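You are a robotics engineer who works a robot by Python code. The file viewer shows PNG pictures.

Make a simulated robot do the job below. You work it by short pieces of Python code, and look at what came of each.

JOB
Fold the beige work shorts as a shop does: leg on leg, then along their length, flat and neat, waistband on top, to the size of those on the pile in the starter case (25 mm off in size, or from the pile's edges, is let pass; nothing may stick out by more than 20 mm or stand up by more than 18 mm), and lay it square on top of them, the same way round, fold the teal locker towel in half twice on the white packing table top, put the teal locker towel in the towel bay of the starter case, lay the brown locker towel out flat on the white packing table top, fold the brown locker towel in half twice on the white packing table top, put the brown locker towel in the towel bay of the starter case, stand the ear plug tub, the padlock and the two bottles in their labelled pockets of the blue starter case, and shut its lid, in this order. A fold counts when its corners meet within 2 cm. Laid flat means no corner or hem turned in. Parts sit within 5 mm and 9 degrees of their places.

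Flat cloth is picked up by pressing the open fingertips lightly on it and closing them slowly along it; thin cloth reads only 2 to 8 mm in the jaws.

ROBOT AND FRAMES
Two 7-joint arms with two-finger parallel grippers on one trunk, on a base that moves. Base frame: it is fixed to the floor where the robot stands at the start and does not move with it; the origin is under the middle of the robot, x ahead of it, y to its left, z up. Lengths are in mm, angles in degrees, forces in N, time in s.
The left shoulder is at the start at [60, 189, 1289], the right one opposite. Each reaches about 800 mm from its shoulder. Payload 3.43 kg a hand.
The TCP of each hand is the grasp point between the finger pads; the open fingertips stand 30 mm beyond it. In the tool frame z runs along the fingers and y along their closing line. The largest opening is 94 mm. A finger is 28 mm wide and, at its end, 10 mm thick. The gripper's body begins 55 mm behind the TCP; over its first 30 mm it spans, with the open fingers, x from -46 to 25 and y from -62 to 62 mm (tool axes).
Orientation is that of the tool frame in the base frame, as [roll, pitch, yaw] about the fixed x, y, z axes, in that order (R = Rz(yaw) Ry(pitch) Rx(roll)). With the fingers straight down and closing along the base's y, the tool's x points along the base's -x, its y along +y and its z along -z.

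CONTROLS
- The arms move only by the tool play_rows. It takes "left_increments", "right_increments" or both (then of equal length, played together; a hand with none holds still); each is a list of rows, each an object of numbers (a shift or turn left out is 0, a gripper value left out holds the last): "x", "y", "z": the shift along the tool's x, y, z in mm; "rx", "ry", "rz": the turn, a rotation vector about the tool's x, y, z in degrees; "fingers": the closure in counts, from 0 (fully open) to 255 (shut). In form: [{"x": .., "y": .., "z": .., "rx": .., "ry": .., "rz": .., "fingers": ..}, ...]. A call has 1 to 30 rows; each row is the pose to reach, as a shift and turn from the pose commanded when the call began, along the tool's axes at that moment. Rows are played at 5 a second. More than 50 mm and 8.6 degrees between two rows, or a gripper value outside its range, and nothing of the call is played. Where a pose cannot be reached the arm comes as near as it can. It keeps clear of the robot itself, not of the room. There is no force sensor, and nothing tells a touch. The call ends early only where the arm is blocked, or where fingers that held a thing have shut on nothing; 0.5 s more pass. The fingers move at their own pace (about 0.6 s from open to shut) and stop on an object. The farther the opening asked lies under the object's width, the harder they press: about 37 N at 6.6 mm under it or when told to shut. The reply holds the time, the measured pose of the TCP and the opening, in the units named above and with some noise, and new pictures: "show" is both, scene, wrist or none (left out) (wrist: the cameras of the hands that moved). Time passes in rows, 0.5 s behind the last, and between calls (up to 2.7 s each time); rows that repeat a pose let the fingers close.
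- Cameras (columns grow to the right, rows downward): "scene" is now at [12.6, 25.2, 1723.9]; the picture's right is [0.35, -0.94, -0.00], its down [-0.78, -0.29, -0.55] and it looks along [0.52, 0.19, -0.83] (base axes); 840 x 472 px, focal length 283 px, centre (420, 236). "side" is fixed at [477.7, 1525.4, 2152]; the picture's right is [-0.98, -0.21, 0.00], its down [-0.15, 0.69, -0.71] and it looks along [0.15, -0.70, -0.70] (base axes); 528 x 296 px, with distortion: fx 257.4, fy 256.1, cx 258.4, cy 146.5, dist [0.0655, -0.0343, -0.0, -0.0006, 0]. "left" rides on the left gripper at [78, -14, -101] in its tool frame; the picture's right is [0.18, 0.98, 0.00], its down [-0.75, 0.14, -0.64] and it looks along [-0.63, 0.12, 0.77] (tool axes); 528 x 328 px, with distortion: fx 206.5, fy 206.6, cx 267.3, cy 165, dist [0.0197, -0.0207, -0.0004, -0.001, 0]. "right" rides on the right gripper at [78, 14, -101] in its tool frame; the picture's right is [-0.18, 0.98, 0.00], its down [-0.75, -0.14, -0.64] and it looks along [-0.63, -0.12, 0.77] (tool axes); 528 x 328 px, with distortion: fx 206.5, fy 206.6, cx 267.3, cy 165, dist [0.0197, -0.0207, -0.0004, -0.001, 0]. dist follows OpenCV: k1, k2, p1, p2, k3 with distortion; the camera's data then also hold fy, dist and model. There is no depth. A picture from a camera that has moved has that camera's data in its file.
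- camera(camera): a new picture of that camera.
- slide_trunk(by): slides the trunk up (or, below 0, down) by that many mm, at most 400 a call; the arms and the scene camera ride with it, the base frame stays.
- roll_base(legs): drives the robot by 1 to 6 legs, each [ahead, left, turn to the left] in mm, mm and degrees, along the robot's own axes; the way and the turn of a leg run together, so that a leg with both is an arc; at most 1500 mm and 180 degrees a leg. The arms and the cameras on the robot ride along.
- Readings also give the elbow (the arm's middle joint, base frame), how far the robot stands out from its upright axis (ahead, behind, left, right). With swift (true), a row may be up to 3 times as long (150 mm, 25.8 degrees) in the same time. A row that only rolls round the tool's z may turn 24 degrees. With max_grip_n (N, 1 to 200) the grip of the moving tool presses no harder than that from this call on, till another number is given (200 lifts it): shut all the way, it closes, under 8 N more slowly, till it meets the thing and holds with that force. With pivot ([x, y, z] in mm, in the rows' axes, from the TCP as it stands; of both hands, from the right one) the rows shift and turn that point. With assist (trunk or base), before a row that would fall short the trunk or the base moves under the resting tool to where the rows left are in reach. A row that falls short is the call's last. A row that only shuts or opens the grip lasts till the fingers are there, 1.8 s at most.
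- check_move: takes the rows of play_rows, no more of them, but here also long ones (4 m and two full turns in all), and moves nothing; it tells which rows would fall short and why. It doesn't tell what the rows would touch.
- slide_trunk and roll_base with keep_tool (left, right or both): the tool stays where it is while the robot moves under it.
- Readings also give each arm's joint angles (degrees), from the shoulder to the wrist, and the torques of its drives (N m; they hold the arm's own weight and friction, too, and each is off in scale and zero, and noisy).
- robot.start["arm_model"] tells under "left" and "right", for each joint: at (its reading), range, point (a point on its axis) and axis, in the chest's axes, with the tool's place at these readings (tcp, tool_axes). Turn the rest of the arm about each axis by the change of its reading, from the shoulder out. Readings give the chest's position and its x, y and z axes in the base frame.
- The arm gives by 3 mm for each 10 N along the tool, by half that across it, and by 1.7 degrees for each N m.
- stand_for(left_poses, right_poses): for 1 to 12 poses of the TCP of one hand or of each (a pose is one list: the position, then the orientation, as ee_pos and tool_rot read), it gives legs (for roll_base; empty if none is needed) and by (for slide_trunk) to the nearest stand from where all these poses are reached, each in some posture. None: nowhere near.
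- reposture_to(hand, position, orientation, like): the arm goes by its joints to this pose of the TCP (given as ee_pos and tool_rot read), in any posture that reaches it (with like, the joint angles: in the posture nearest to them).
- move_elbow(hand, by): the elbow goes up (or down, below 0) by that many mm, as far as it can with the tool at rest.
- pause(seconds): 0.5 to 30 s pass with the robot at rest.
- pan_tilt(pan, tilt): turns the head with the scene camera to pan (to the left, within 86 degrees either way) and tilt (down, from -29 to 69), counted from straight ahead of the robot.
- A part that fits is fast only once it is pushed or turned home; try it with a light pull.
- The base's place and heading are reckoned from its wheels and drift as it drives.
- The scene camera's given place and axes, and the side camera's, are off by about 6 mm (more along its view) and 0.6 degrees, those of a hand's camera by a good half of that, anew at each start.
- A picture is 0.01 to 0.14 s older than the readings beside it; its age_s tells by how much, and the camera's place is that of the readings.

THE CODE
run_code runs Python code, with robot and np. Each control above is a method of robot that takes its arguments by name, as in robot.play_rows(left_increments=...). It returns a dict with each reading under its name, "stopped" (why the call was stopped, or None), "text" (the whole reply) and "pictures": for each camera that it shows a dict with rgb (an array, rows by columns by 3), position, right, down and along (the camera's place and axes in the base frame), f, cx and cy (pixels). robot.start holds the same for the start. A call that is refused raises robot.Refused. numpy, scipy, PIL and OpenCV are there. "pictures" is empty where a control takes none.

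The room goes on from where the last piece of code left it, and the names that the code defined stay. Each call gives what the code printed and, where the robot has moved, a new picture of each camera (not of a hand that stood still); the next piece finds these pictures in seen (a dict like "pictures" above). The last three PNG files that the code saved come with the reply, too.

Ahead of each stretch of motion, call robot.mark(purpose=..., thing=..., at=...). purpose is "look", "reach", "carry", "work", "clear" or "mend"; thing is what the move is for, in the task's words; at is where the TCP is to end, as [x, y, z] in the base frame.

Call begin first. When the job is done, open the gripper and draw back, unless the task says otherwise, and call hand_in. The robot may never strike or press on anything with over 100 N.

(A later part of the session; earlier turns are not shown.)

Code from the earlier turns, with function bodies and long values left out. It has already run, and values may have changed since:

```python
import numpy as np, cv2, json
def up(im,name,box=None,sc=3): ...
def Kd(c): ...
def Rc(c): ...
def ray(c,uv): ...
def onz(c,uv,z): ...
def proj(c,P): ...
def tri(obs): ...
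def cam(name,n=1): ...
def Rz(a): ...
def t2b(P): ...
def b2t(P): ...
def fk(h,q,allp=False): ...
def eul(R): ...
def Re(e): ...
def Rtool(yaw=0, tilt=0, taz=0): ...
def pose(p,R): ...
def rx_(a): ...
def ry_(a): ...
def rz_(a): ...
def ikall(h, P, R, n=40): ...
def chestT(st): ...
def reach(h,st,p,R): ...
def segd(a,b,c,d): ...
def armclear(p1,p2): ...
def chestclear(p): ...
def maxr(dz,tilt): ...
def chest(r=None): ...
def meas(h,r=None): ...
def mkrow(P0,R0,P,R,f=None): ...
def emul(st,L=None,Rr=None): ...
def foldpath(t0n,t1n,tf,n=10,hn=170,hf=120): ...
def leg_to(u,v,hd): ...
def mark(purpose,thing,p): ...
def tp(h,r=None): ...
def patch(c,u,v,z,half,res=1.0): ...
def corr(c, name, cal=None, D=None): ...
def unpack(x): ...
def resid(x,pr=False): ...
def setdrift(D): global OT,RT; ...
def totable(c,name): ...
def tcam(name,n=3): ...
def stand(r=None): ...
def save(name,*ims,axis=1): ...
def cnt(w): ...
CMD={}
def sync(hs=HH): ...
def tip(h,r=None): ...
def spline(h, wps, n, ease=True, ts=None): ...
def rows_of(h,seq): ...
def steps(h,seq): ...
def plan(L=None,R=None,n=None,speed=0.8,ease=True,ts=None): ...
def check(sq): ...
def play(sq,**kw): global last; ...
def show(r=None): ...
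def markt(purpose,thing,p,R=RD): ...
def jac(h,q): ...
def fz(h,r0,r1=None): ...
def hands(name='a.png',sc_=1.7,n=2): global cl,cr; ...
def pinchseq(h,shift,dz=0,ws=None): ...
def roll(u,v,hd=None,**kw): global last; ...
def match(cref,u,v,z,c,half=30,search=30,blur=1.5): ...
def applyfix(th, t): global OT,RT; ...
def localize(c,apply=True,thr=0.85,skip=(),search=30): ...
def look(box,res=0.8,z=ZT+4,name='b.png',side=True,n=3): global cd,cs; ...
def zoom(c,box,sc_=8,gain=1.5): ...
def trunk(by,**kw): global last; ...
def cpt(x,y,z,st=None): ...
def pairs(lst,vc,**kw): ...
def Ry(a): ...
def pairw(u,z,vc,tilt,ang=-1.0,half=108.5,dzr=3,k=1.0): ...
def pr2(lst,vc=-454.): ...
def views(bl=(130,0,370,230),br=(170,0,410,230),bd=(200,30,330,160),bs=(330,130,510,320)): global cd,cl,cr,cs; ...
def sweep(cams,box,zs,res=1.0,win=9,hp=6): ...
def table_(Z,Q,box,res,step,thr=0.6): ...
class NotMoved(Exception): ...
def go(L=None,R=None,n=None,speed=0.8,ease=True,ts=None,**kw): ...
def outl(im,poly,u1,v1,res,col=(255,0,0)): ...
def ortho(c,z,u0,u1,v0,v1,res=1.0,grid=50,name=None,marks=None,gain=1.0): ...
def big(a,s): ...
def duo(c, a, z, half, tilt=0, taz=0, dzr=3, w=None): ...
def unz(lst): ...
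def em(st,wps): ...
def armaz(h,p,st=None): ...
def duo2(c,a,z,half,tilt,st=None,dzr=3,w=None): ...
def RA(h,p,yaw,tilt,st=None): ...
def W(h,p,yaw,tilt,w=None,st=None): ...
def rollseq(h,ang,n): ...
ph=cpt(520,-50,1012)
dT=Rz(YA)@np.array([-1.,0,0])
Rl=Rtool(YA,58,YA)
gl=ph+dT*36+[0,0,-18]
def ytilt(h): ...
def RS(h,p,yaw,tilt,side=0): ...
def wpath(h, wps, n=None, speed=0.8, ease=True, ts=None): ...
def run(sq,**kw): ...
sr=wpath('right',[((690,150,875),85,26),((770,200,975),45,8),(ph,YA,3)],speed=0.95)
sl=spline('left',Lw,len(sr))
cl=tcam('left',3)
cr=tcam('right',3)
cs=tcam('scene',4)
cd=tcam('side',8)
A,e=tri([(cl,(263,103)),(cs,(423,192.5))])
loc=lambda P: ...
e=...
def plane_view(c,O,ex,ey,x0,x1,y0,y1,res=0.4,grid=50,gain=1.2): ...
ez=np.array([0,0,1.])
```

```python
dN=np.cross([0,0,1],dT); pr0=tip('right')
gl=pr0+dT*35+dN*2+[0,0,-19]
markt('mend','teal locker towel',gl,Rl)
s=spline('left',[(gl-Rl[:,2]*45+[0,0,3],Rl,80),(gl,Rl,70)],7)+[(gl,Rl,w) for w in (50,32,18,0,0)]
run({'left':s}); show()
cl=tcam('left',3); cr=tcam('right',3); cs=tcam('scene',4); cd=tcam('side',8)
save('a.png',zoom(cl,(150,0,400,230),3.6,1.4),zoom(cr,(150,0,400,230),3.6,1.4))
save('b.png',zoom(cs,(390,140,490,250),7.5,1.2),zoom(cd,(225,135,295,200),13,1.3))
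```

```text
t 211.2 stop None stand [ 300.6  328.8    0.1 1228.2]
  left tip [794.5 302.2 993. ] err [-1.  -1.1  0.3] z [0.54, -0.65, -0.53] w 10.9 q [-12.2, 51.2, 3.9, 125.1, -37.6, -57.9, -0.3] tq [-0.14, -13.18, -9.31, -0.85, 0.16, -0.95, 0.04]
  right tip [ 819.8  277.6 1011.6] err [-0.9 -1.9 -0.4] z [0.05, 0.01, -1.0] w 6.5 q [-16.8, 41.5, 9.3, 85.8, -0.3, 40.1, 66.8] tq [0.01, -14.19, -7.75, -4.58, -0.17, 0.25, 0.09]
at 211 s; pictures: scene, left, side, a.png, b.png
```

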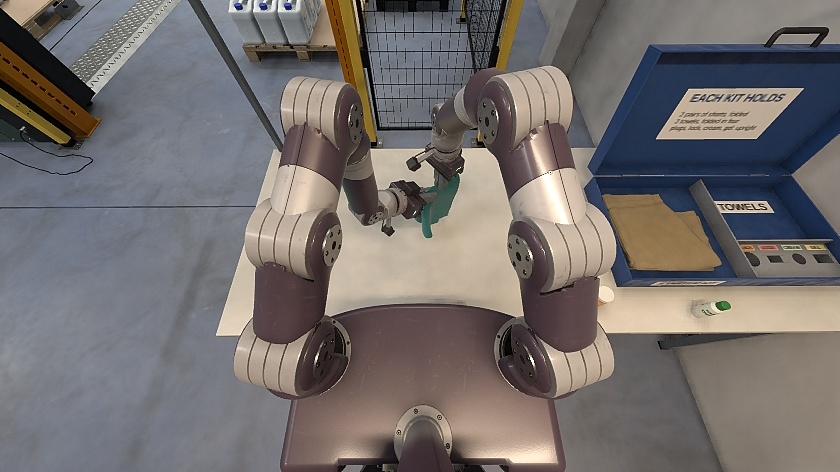

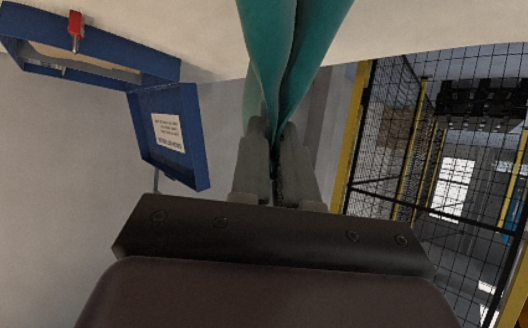

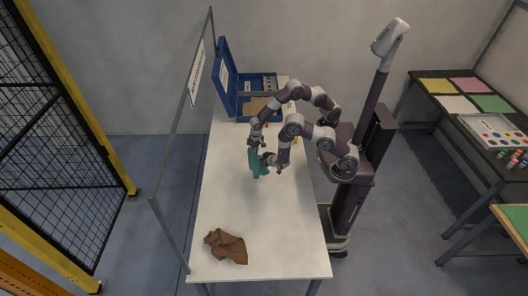

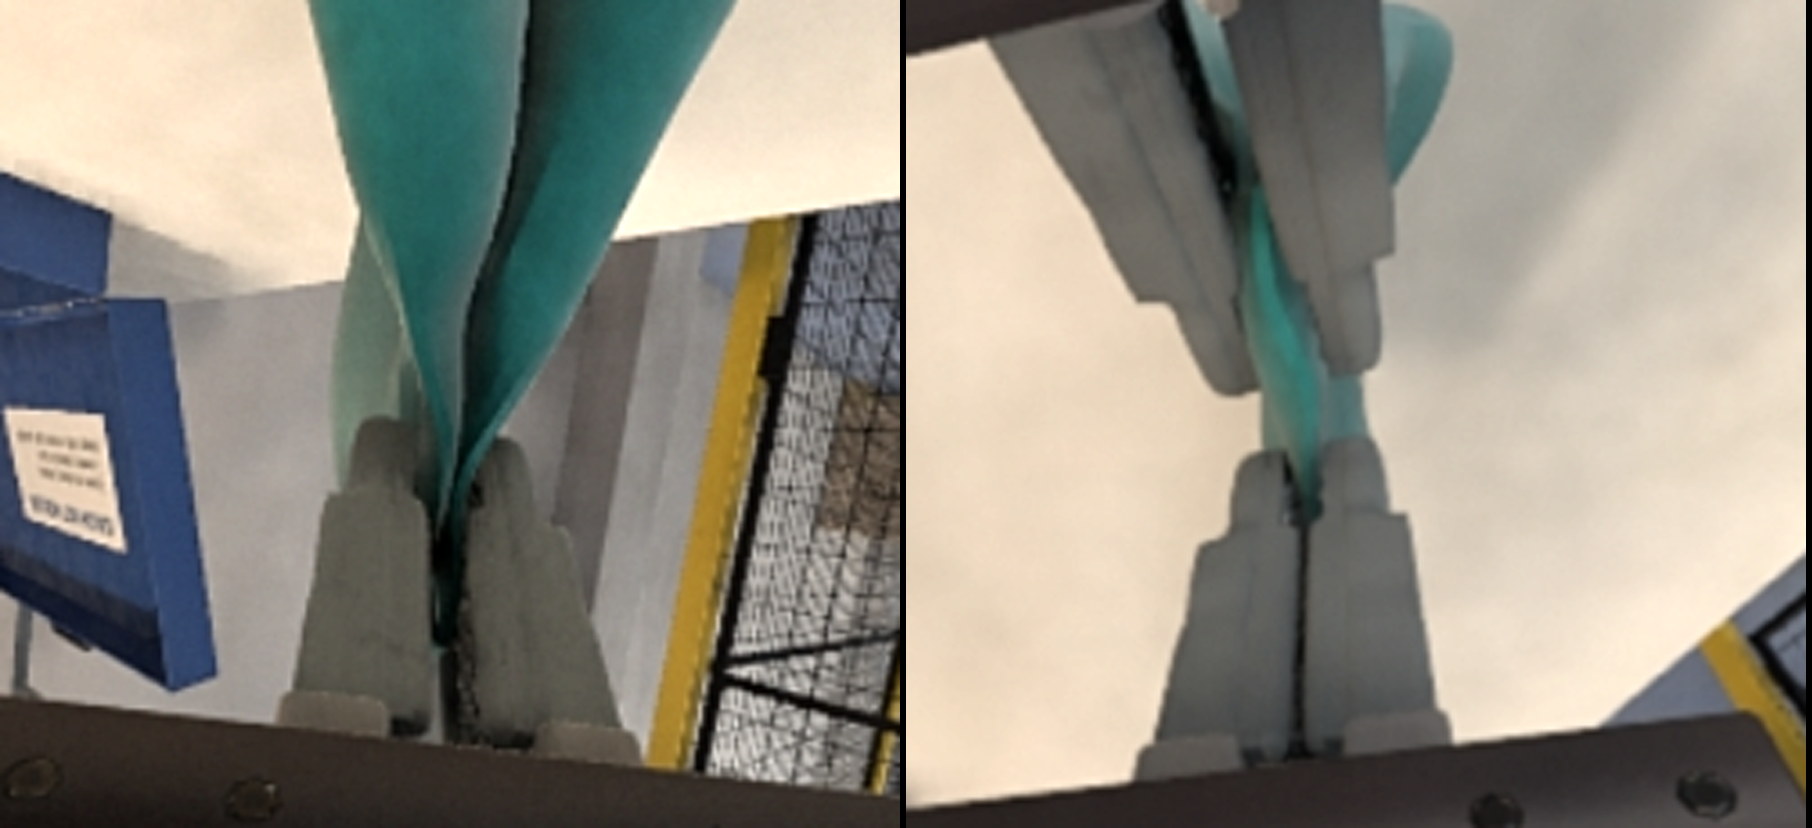

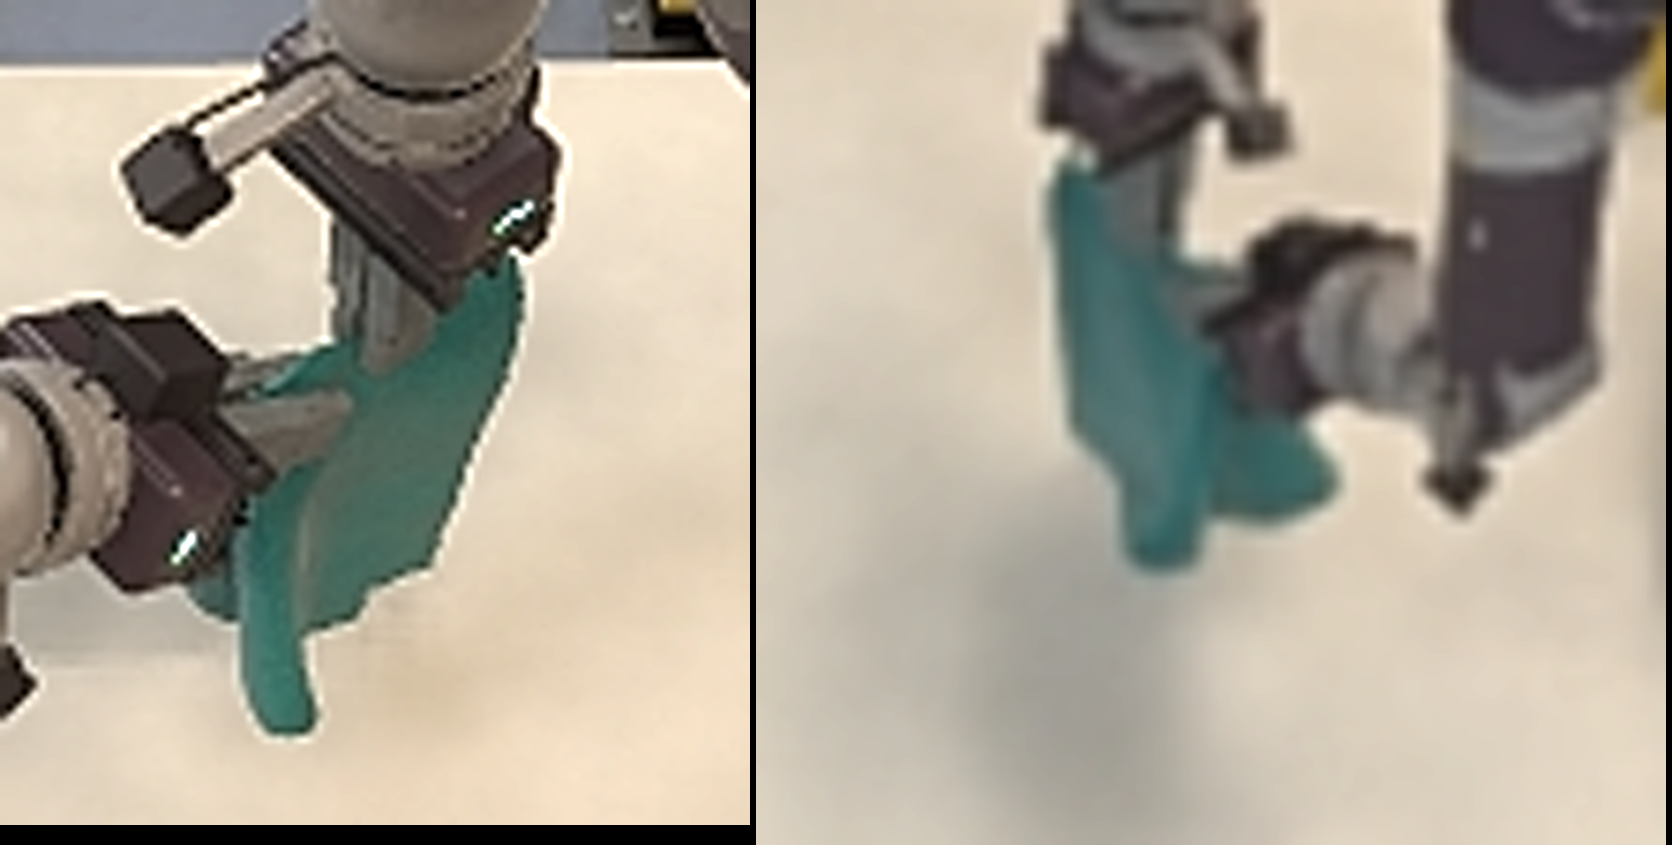

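```python
pr_,Rr_=CMD['right']
for pl_t in ([790,380,1090],[770,390,1090],[770,390,1060]):
  for ex in (0,8,14):
    Rl2=Ry(-ex)@Rtool(-90,22,-90)
    Lw=[(gl+[0,10,12],Rtool(-55,50,-55),None),(pl_t,Rl2,None)]
    Rw=[(pr_+[8,-14,35],None,40),W('right',(810,130,1050),-50,12,60)]
    sq=plan(Lw,Rw); print(pl_t,ex,np.round(Rl2[:,2],2),len(sq['left']),check(sq)[:200])
```

```text
[790, 380, 1090] 0 [ 0.  -0.4 -0.9] 10 every row is in reach
[790, 380, 1090] 8 [ 0.1 -0.4 -0.9] 10 every row is in reach
[790, 380, 1090] 14 [ 0.2 -0.4 -0.9] 10 every row is in reach
[770, 390, 1090] 0 [ 0.  -0.4 -0.9] 10 every row is in reach
[770, 390, 1090] 8 [ 0.1 -0.4 -0.9] 10 every row is in reach
[770, 390, 1090] 14 [ 0.2 -0.4 -0.9] 10 every row is in reach
[770, 390, 1060] 0 [ 0.  -0.4 -0.9] 10 every row is in reach
[770, 390, 1060] 8 [ 0.1 -0.4 -0.9] 10 every row is in reach
[770, 390, 1060] 14 [ 0.2 -0.4 -0.9] 10 every row is in reach
at 211 s; pictures: scene, side
```

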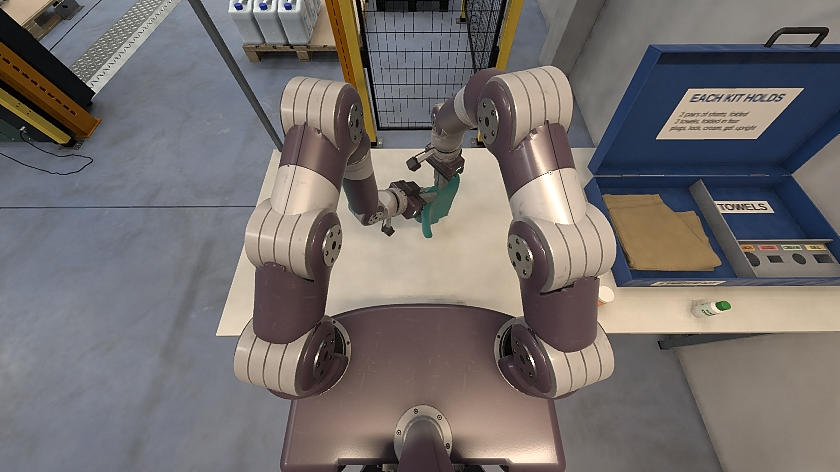

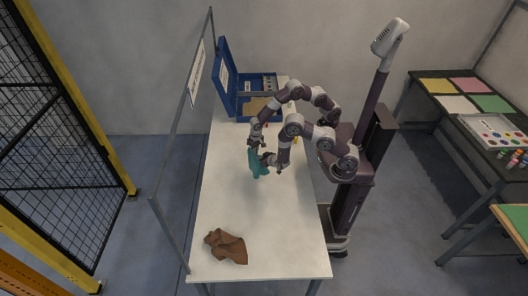

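```python
Rl2=Ry(-8)@Rtool(-90,22,-90)
Lw=[(gl+[0,10,14],Rtool(-55,50,-55),None),([800,380,1080],Rl2,None)]
Rw=[(pr_+[10,-18,35],None,40),W('right',(790,70,1030),-50,10,60)]
markt('mend','teal locker towel',[800,380,1080],Rl2)
sq=plan(Lw,Rw,n=11)
sq['right']=[(pr_,Rr_,30)]+[(p,R,max(w,30)) for p,R,w in sq['right']]; sq['left']=[(gl,Rl,0)]+sq['left']
run(sq); show()
cl=tcam('left',3); cs=tcam('scene',4); cd=tcam('side',8)
save('a.png',zoom(cl,(150,0,400,230),3.6,1.4),plane_view(cs,tip('left'),np.array([0,-1.,0]),ez,-150,150,-260,60))
save('b.png',zoom(cs,(350,130,450,250),7,1.2),zoom(cd,(230,125,300,190),13,1.3))
```

```text
t 215.1 stop None stand [ 300.6  328.8    0.1 1228.2]
  left tip [ 799.   378.2 1080.1] err [-1.  -1.8  0.1] z [0.13, -0.37, -0.92] w 10.5 q [-7.4, 39.5, -13.6, 113.3, -142.4, -35.5, 66.1] tq [-0.88, -12.03, -10.37, -3.53, 0.2, -0.01, -0.18]
  right tip [ 788.7   68.1 1030.3] err [-1.3 -1.9  0.3] z [0.17, -0.02, -0.98] w 58.8 q [9.9, 26.7, 15.8, 102.2, 0.7, 25.0, 39.4] tq [-0.95, -11.6, -7.46, -4.33, -0.21, -0.04, -0.01]
at 215 s; pictures: scene, right, left, side, a.png, b.png
```

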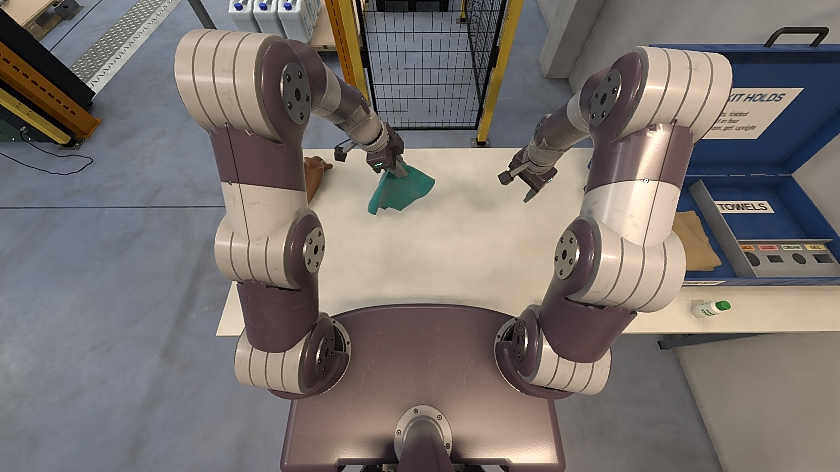

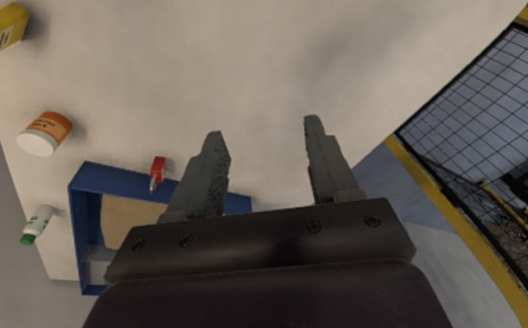

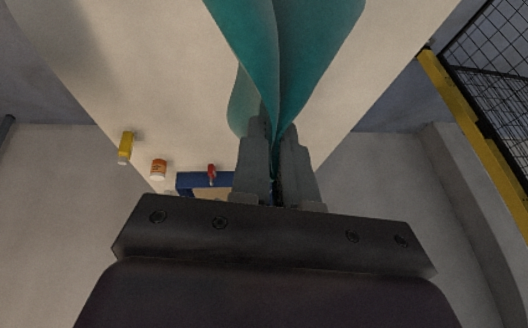

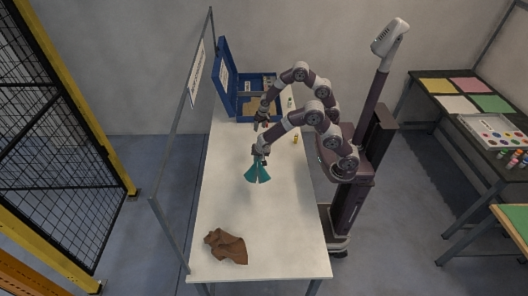

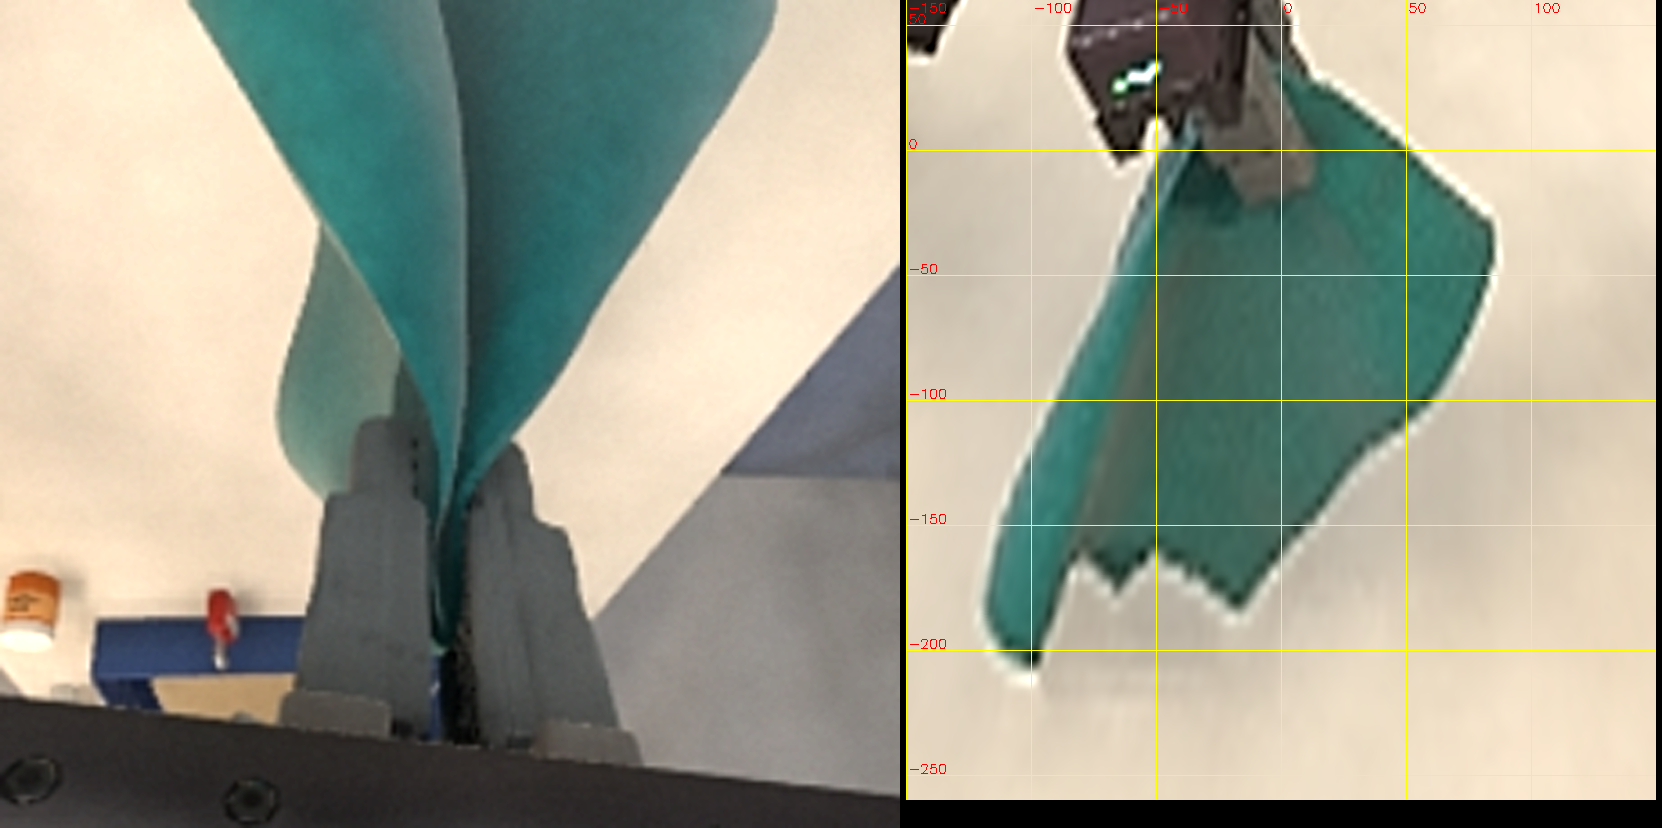

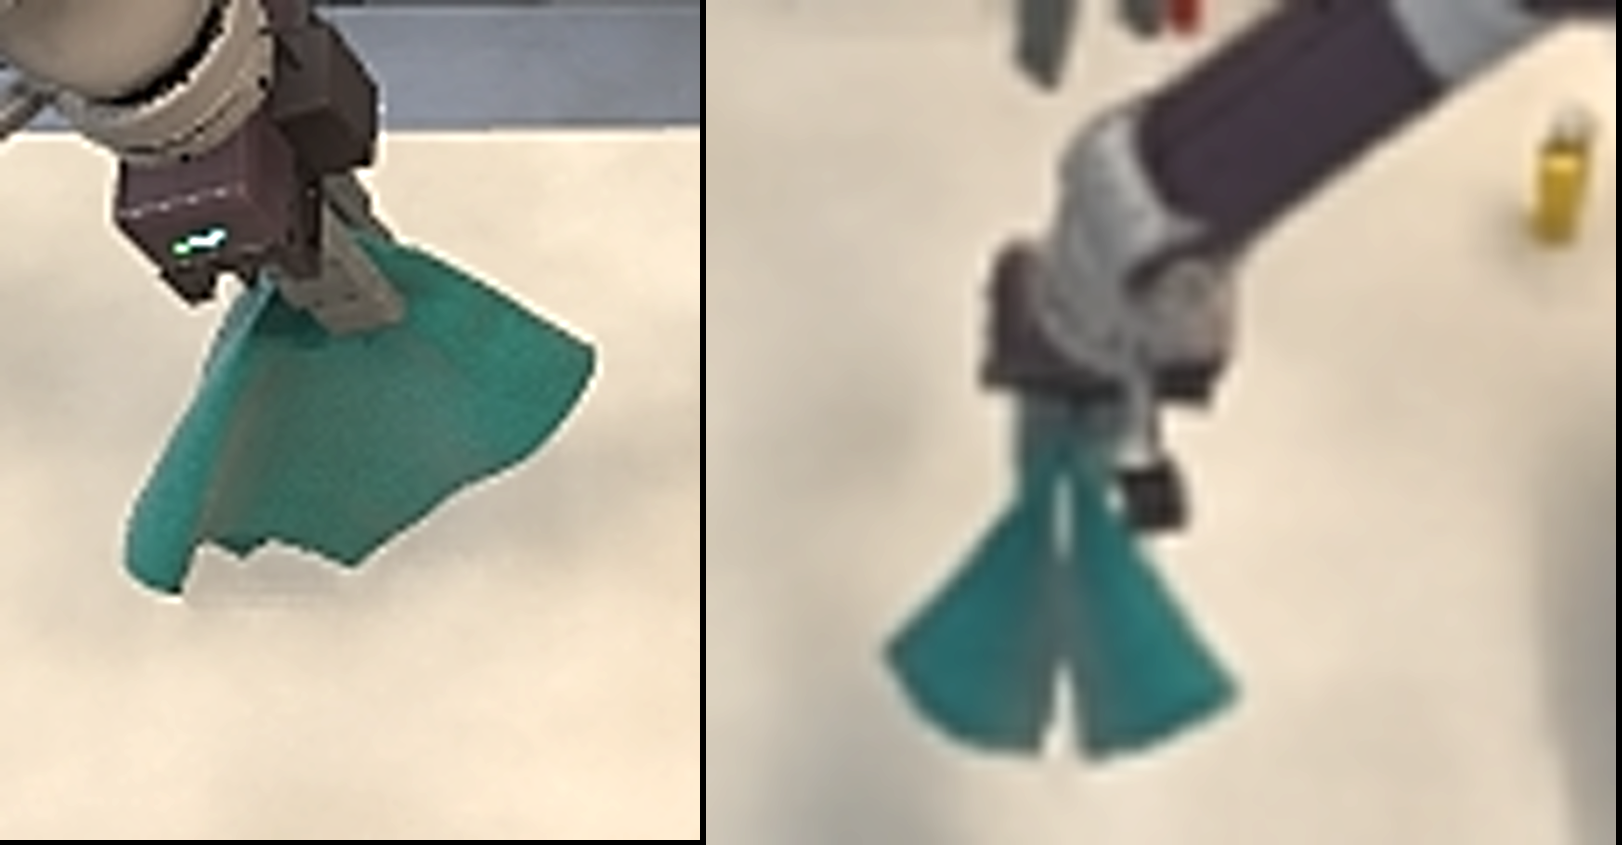

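```python
pl_=np.array([790,400,1060.]); Rl3=Ry(-4)@Rtool(-90,52,-90)
Rr3=Rtool(90,60,90); pr3=np.array([790,235,1075.])
Lw=[(pl_,Rl3,None)]
Rw=[((790,130,1060),Rtool(20,30,70),60),(pr3,Rr3,50)]
sq=plan(Lw,Rw,speed=0.95); print(len(sq['left']),check(sq))
Rr4=Rtool(-90,60,90)
sq2=plan(Lw,[(pr3,Rr4,50)],speed=0.95); print(len(sq2['left']),check(sq2))
```

```text
23 right hand would fall short: row 17, 18, 19, 20, 21, 22, 23 (row 17: joint 3, 6 at its end (1 is at the shoulder); short by 8.0 mm and 7.0 degrees; another posture of the arm reaches the last pose; with assist the robot looks for a place from which the rows are in reach)
12 right hand would fall short: row 7, 8, 9, 10, 11, 12 (row 7: joint 6 at its end (1 is at the shoulder); short by 10.0 mm and 6.0 degrees; another posture of the arm reaches the last pose; with assist the robot looks for a place from which the rows are in reach)
at 215 s; pictures: scene, side
```

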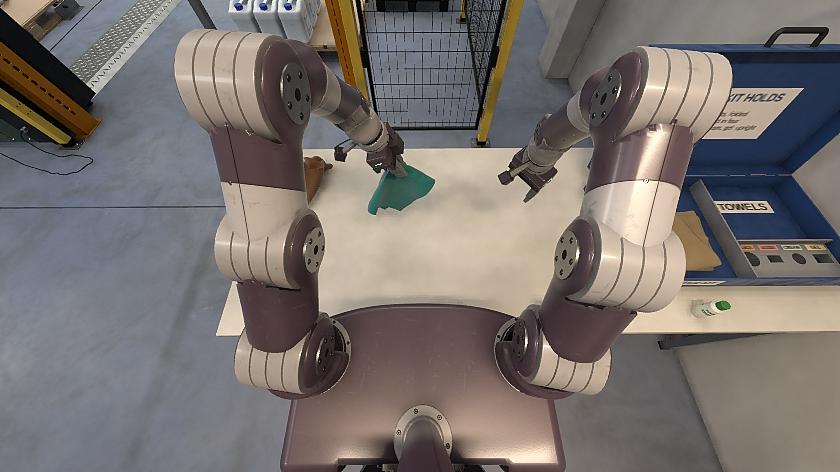

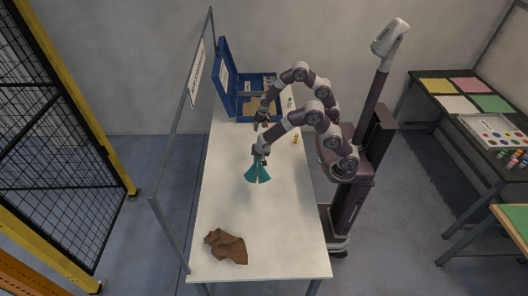

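```python
def toYTS(h,p,R):
    old=CMD[h]; CMD[h]=(np.array(p,float),R); x=ytilt(h); CMD[h]=old; return x
for Rt in (Rr3,Rr4):
    y,t_,s_=toYTS('right',pr3,Rt); print(y,t_,s_)
    sr=wpath('right',[((800,110,1040),-50+(y+50)*0.25,42,55,0),((795,170,1060),-50+(y+50)*0.6,38,50,28),(pr3,y,t_,50,s_)],speed=0.95)
    sl=spline('left',Lw,len(sr)); print(len(sr),check({'left':sl,'right':sr}))
```

```text
89.99999999999999 20.43910235432584 57.7514617329553
26 every row is in reach
-89.99999999999999 20.43910235432584 57.7514617329553
27 right hand would fall short: row 20, 21, 22, 23, 24, 25, 26, 27 (row 20: joint 7 at its end (1 is at the shoulder); short by 4.0 mm and 4.0 degrees; another posture of the arm reaches the last pose; with assist the robot looks for a place from which the rows are in reach)
at 215 s; pictures: scene, side
```

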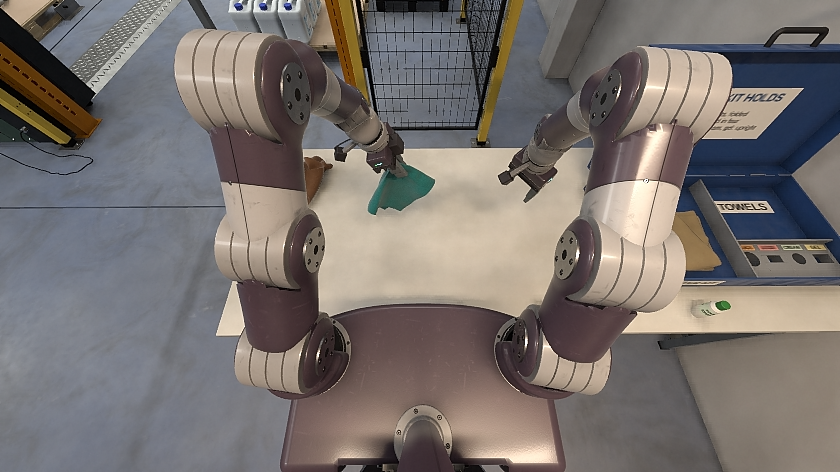

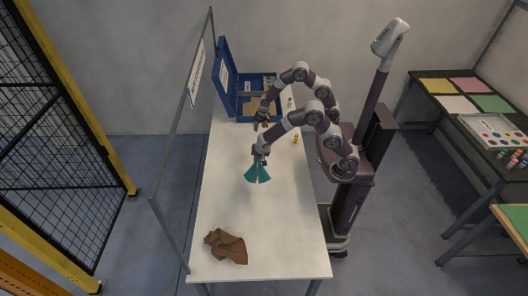

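```python
y,t_,s_=toYTS('right',pr3,Rr3)
sr=wpath('right',[((800,110,1040),-50+(y+50)*0.25,42,55,0),((795,170,1060),-50+(y+50)*0.6,38,50,28),(pr3,y,t_,50,s_)],speed=0.95)
sl=spline('left',Lw,len(sr))
markt('mend','teal locker towel',pr3,Rr3)
run({'left':sl,'right':sr}); show()
cr=tcam('right',4); cs=tcam('scene',4); cd=tcam('side',8)
save('a.png',zoom(cr,(150,0,400,230),3.8,1.5),plane_view(cs,tip('left'),np.array([0,-1.,0]),ez,-150,180,-260,80))
save('b.png',zoom(cs,(350,130,470,250),7,1.2),zoom(cd,(230,125,300,190),13,1.3))
```

```text
t 220.8 stop None stand [ 300.6  328.8    0.1 1227.8]
  left tip [ 788.7  399.  1060.9] err [-1.3 -1.   0.9] z [0.04, -0.79, -0.61] w 10.5 q [9.0, 50.0, -7.8, 108.2, -115.3, -60.3, 29.1] tq [-0.69, -13.9, -10.27, -2.52, 0.46, -0.73, 0.03]
  right tip [ 788.6  234.  1075.3] err [-1.4 -1.   0.3] z [-0.0, 0.87, -0.5] w 49.6 q [14.6, 38.1, 23.9, 83.1, -119.1, -73.3, 35.0] tq [-1.02, -14.15, -7.11, -3.69, 0.39, -0.74, 0.01]
at 221 s; pictures: scene, right, left, side, a.png, b.png
```

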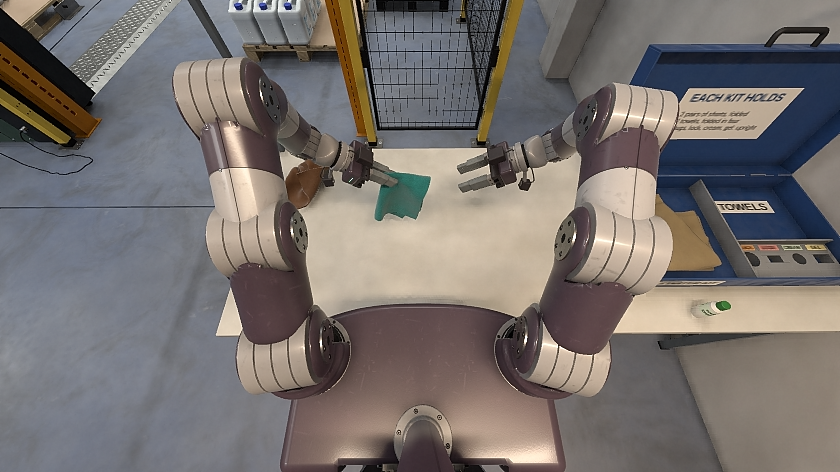

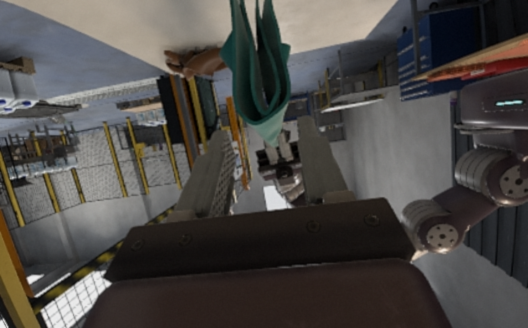

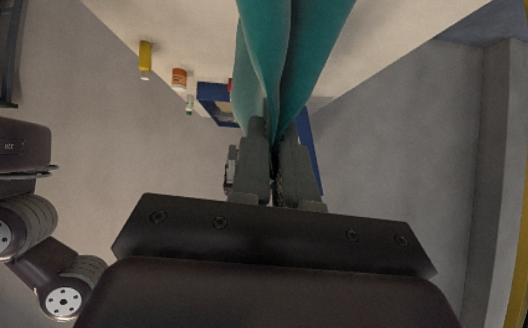

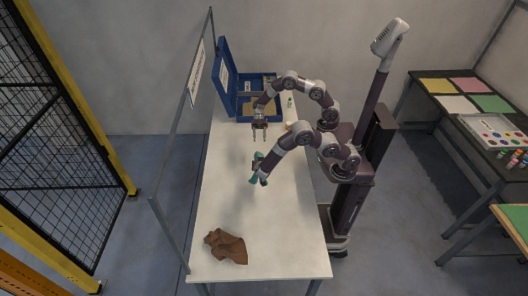

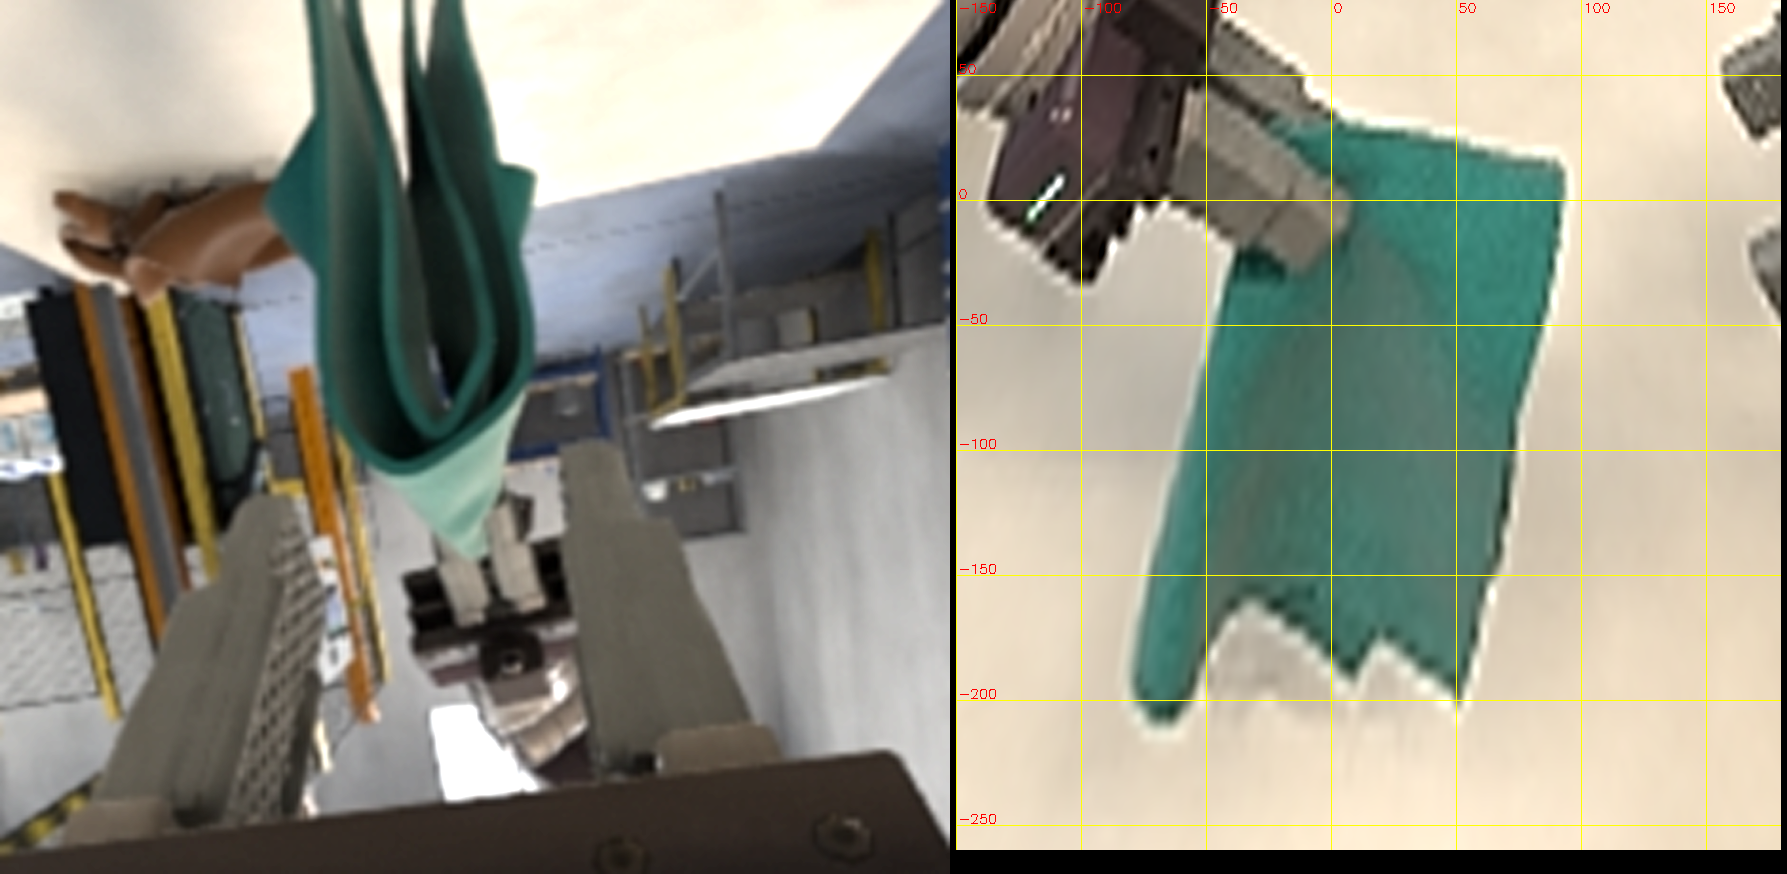

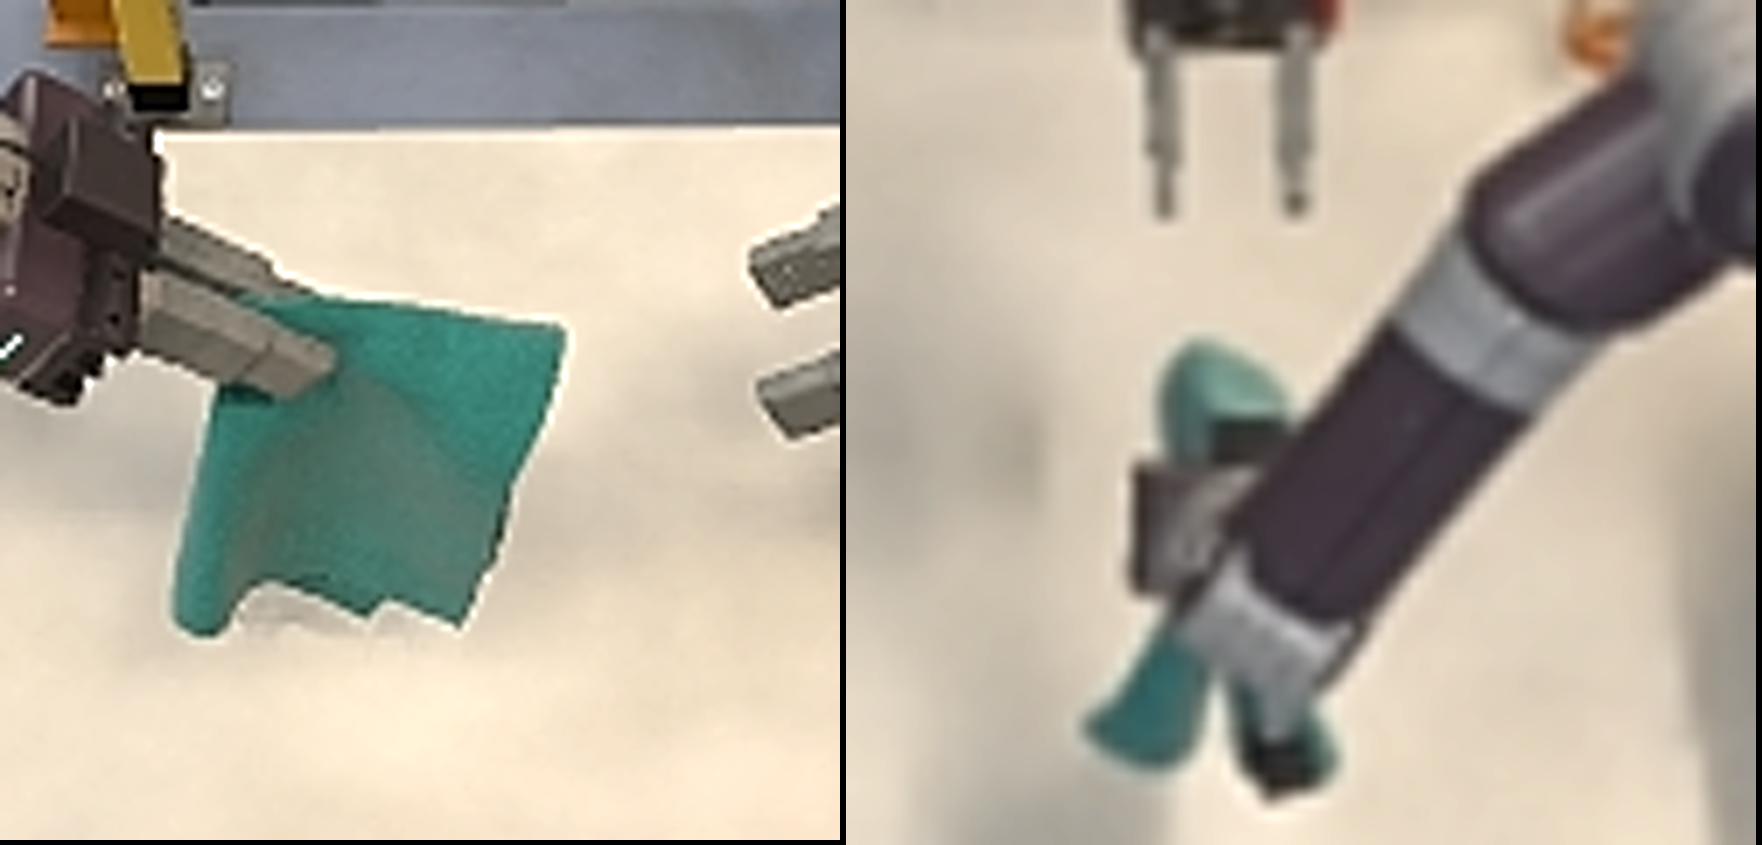

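```python
def onplane(c,uv,n,d):
    r_=ray(c,uv); n=np.array(n,float); t=(d-n@c['position'])/(n@r_); return c['position']+t*r_
Z=lambda x,y:(150+x/3.8,y/3.8)
for nm,q in (('Utop',(395,468)),('Dtop',(436,432)),('Dfar',(392,350)),('Dnear',(487,345)),('Dfar2',(385,220)),('Dnear2',(440,210)),('Ufar',(325,380)),('Unear',(527,370))):
    print(nm,onplane(cr,Z(*q),[0,1,0],307))
print(tri([(cr,Z(395,468)),(cs,(350+565/7,130+326/7))]))
Rr_=CMD['right'][1]; pt=tip('right')
mk=zoom(cr,(150,0,400,230),3.8,1.5).copy()
for sy in (1,-1):
    for sx in (-10,0,10):
        for ty in (0,10):
            P=pt+Rr_[:,1]*sy*(24.8+ty)+Rr_[:,0]*sx; q=proj(cr,P); cv2.circle(mk,(int((q[0]-150)*3.8),int(q[1]*3.8)),3,(255,0,0),-1)
print(Rr_, pt)
save('a.png',mk)
```

```text
Utop [ 806.9  307.  1062.8]
Dtop [ 793.8  307.  1055. ]
Dfar [ 802.2  307.  1031.3]
Dnear [ 776.2  307.  1034.6]
Dfar2 [798.3 307.  998.4]
Dnear2 [783.3 307.  998.7]
Ufar [ 822.3  307.  1035.9]
Unear [ 766.4  307.  1043. ]
(array([ 803.8,  303.7, 1060.8]), [array([ 2.1, -2.5]), array([ 0.1, -1.3])])
[[-0.  -1.   0. ]
 [-0.5  0.   0.9]
 [-0.9  0.  -0.5]] [ 788.6  234.  1075.3]
at 221 s; pictures: a.png
```

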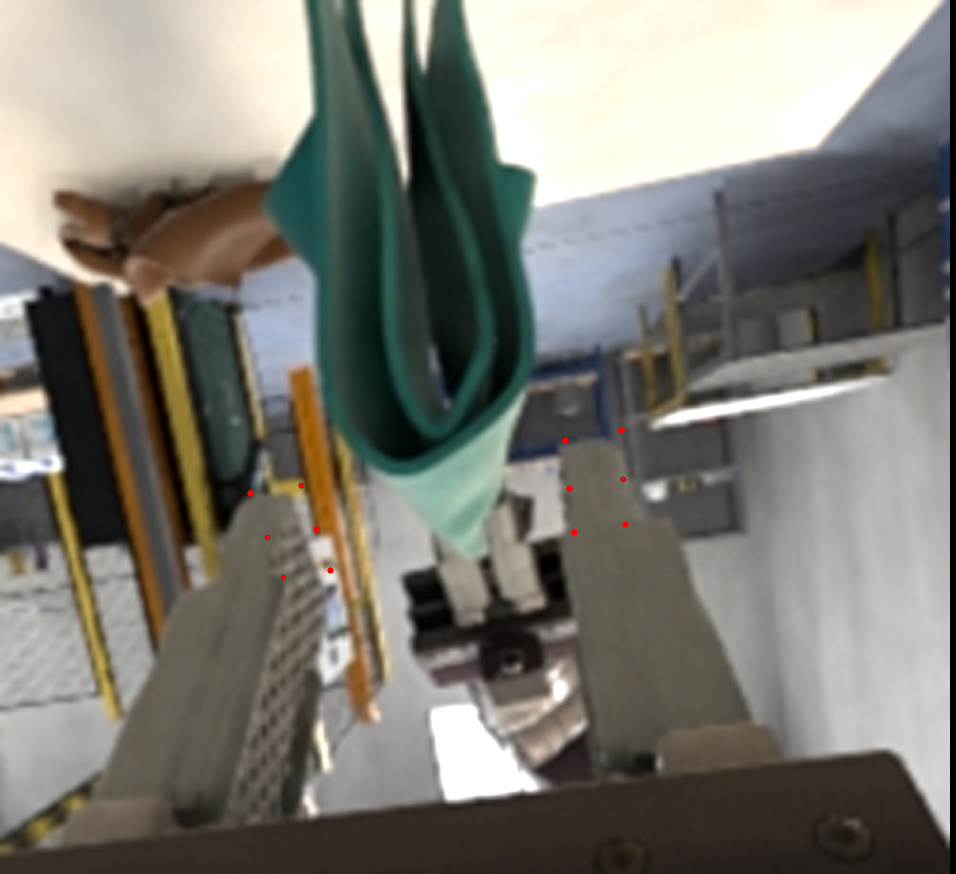

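```python
zax=Rr3[:,2]; pc=np.array([820,308,1029.])
markt('mend','teal locker towel',pc+zax*28,Rr3)
go(None,[(pc-zax*45+[-4,0,3],None,None),(pc-zax*16,None,None)],n=6); show()
cr=tcam('right',4); save('a.png',zoom(cr,(170,0,400,200),4.5,1.5))
```

```text
t 223.1 stop None stand [ 300.6  328.8    0.1 1227.8]
  left tip [ 789.   398.9 1060.8] err [-1.  -1.1  0.8] z [0.04, -0.79, -0.61] w 10.5 q [9.0, 50.0, -7.8, 108.2, -115.4, -60.3, 29.1] tq [-0.66, -13.05, -10.46, -2.87, 0.44, -0.79, 0.07]
  right tip [ 818.3  293.5 1037. ] err [-1.7 -0.6  0. ] z [-0.0, 0.87, -0.5] w 49.6 q [6.4, 46.3, 23.3, 76.2, -112.9, -69.0, 36.6] tq [-0.39, -15.06, -7.81, -4.12, 0.33, -0.73, 0.04]
at 223 s; pictures: scene, right, side, a.png
```

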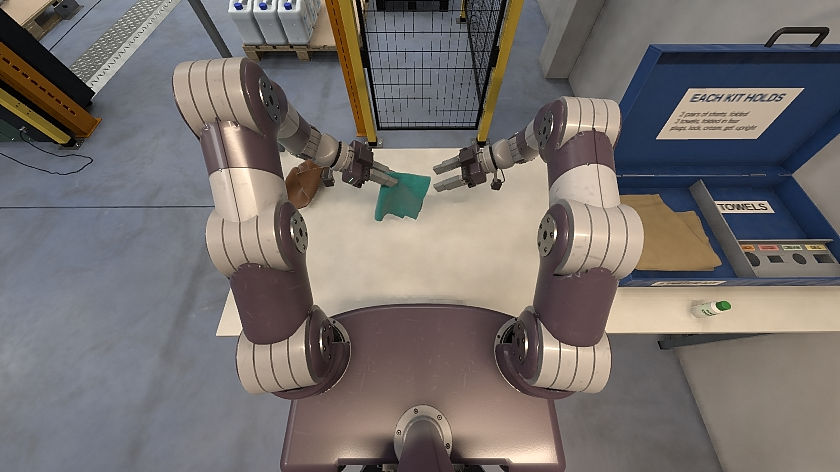

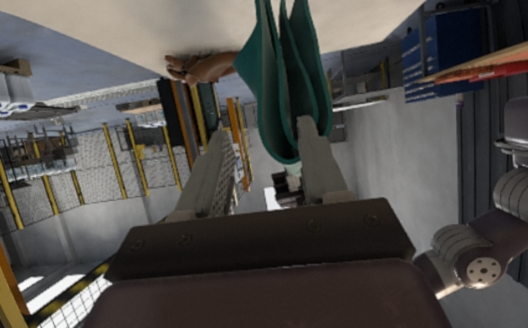

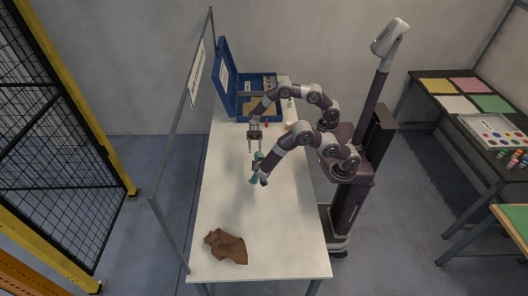

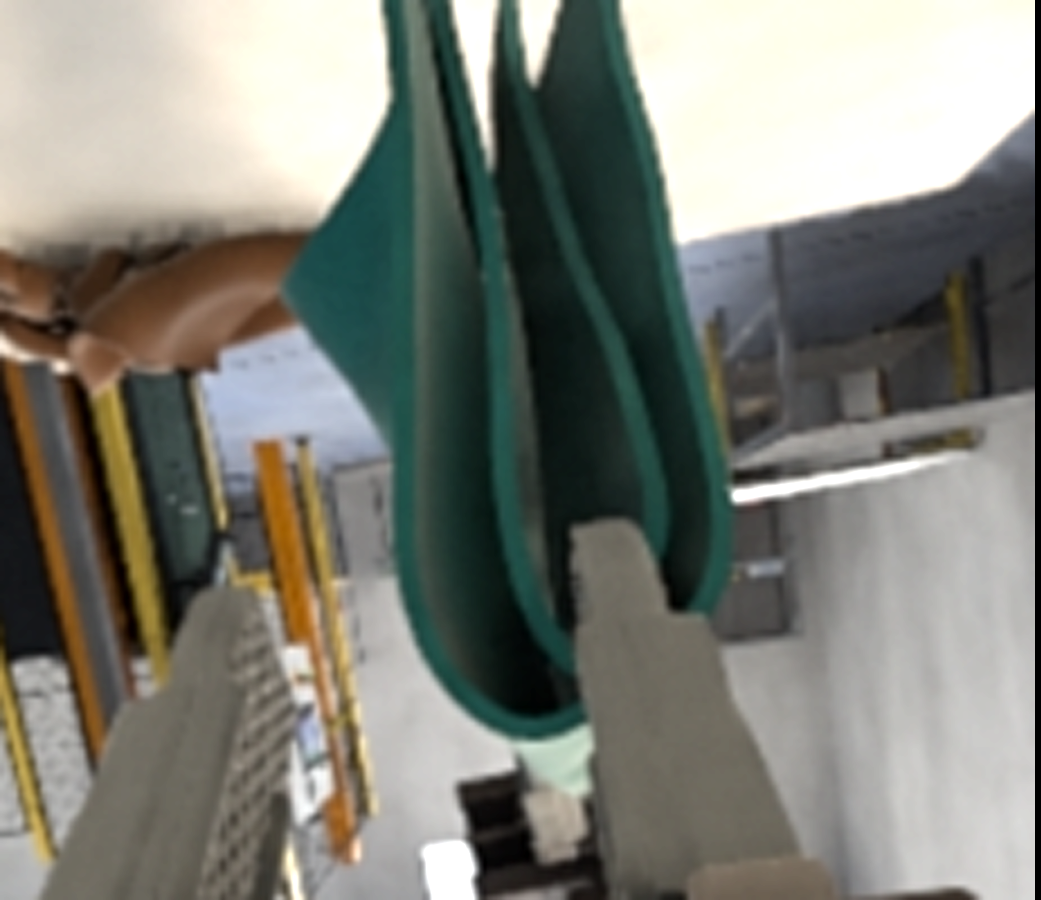

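```python
pc=np.array([823.5,308,1028.])
pin=pc+zax*26
go(None,[(pc-zax*6,None,None),(pin,None,None)],n=5)
cr1=tcam('right',2)
Rl4=Rtool(-90,58,-90)
go([(pl_,Rl4,None)],[(pin+[0,0,46],None,None)],n=6); show()
cr=tcam('right',4); cs=tcam('scene',4); cd=tcam('side',6)
save('a.png',zoom(cr1,(200,0,400,200),4.2,1.5),zoom(cr,(200,0,400,200),4.2,1.5))
save('b.png',plane_view(cs,tip('left'),np.array([0,-1.,0]),ez,-150,180,-260,80),zoom(cd,(230,125,300,190),13,1.3))
```

```text
t 226.1 stop None stand [ 300.6  328.8    0.1 1227.8]
  left tip [ 789.6  399.3 1060.6] err [-0.4 -0.7  0.6] z [0.0, -0.85, -0.53] w 10.5 q [10.7, 54.1, -7.6, 104.2, -115.2, -67.3, 31.5] tq [-0.58, -14.36, -10.24, -1.83, 0.54, -0.74, 0.11]
  right tip [ 822.1  329.4 1060.9] err [-1.4 -1.1 -0.1] z [-0.0, 0.87, -0.5] w 49.6 q [1.9, 43.4, 22.5, 77.7, -110.4, -67.4, 39.9] tq [-1.45, -13.76, -8.18, -4.77, 0.32, -0.9, 0.01]
at 228 s; pictures: scene, right, left, side, a.png, b.png
```

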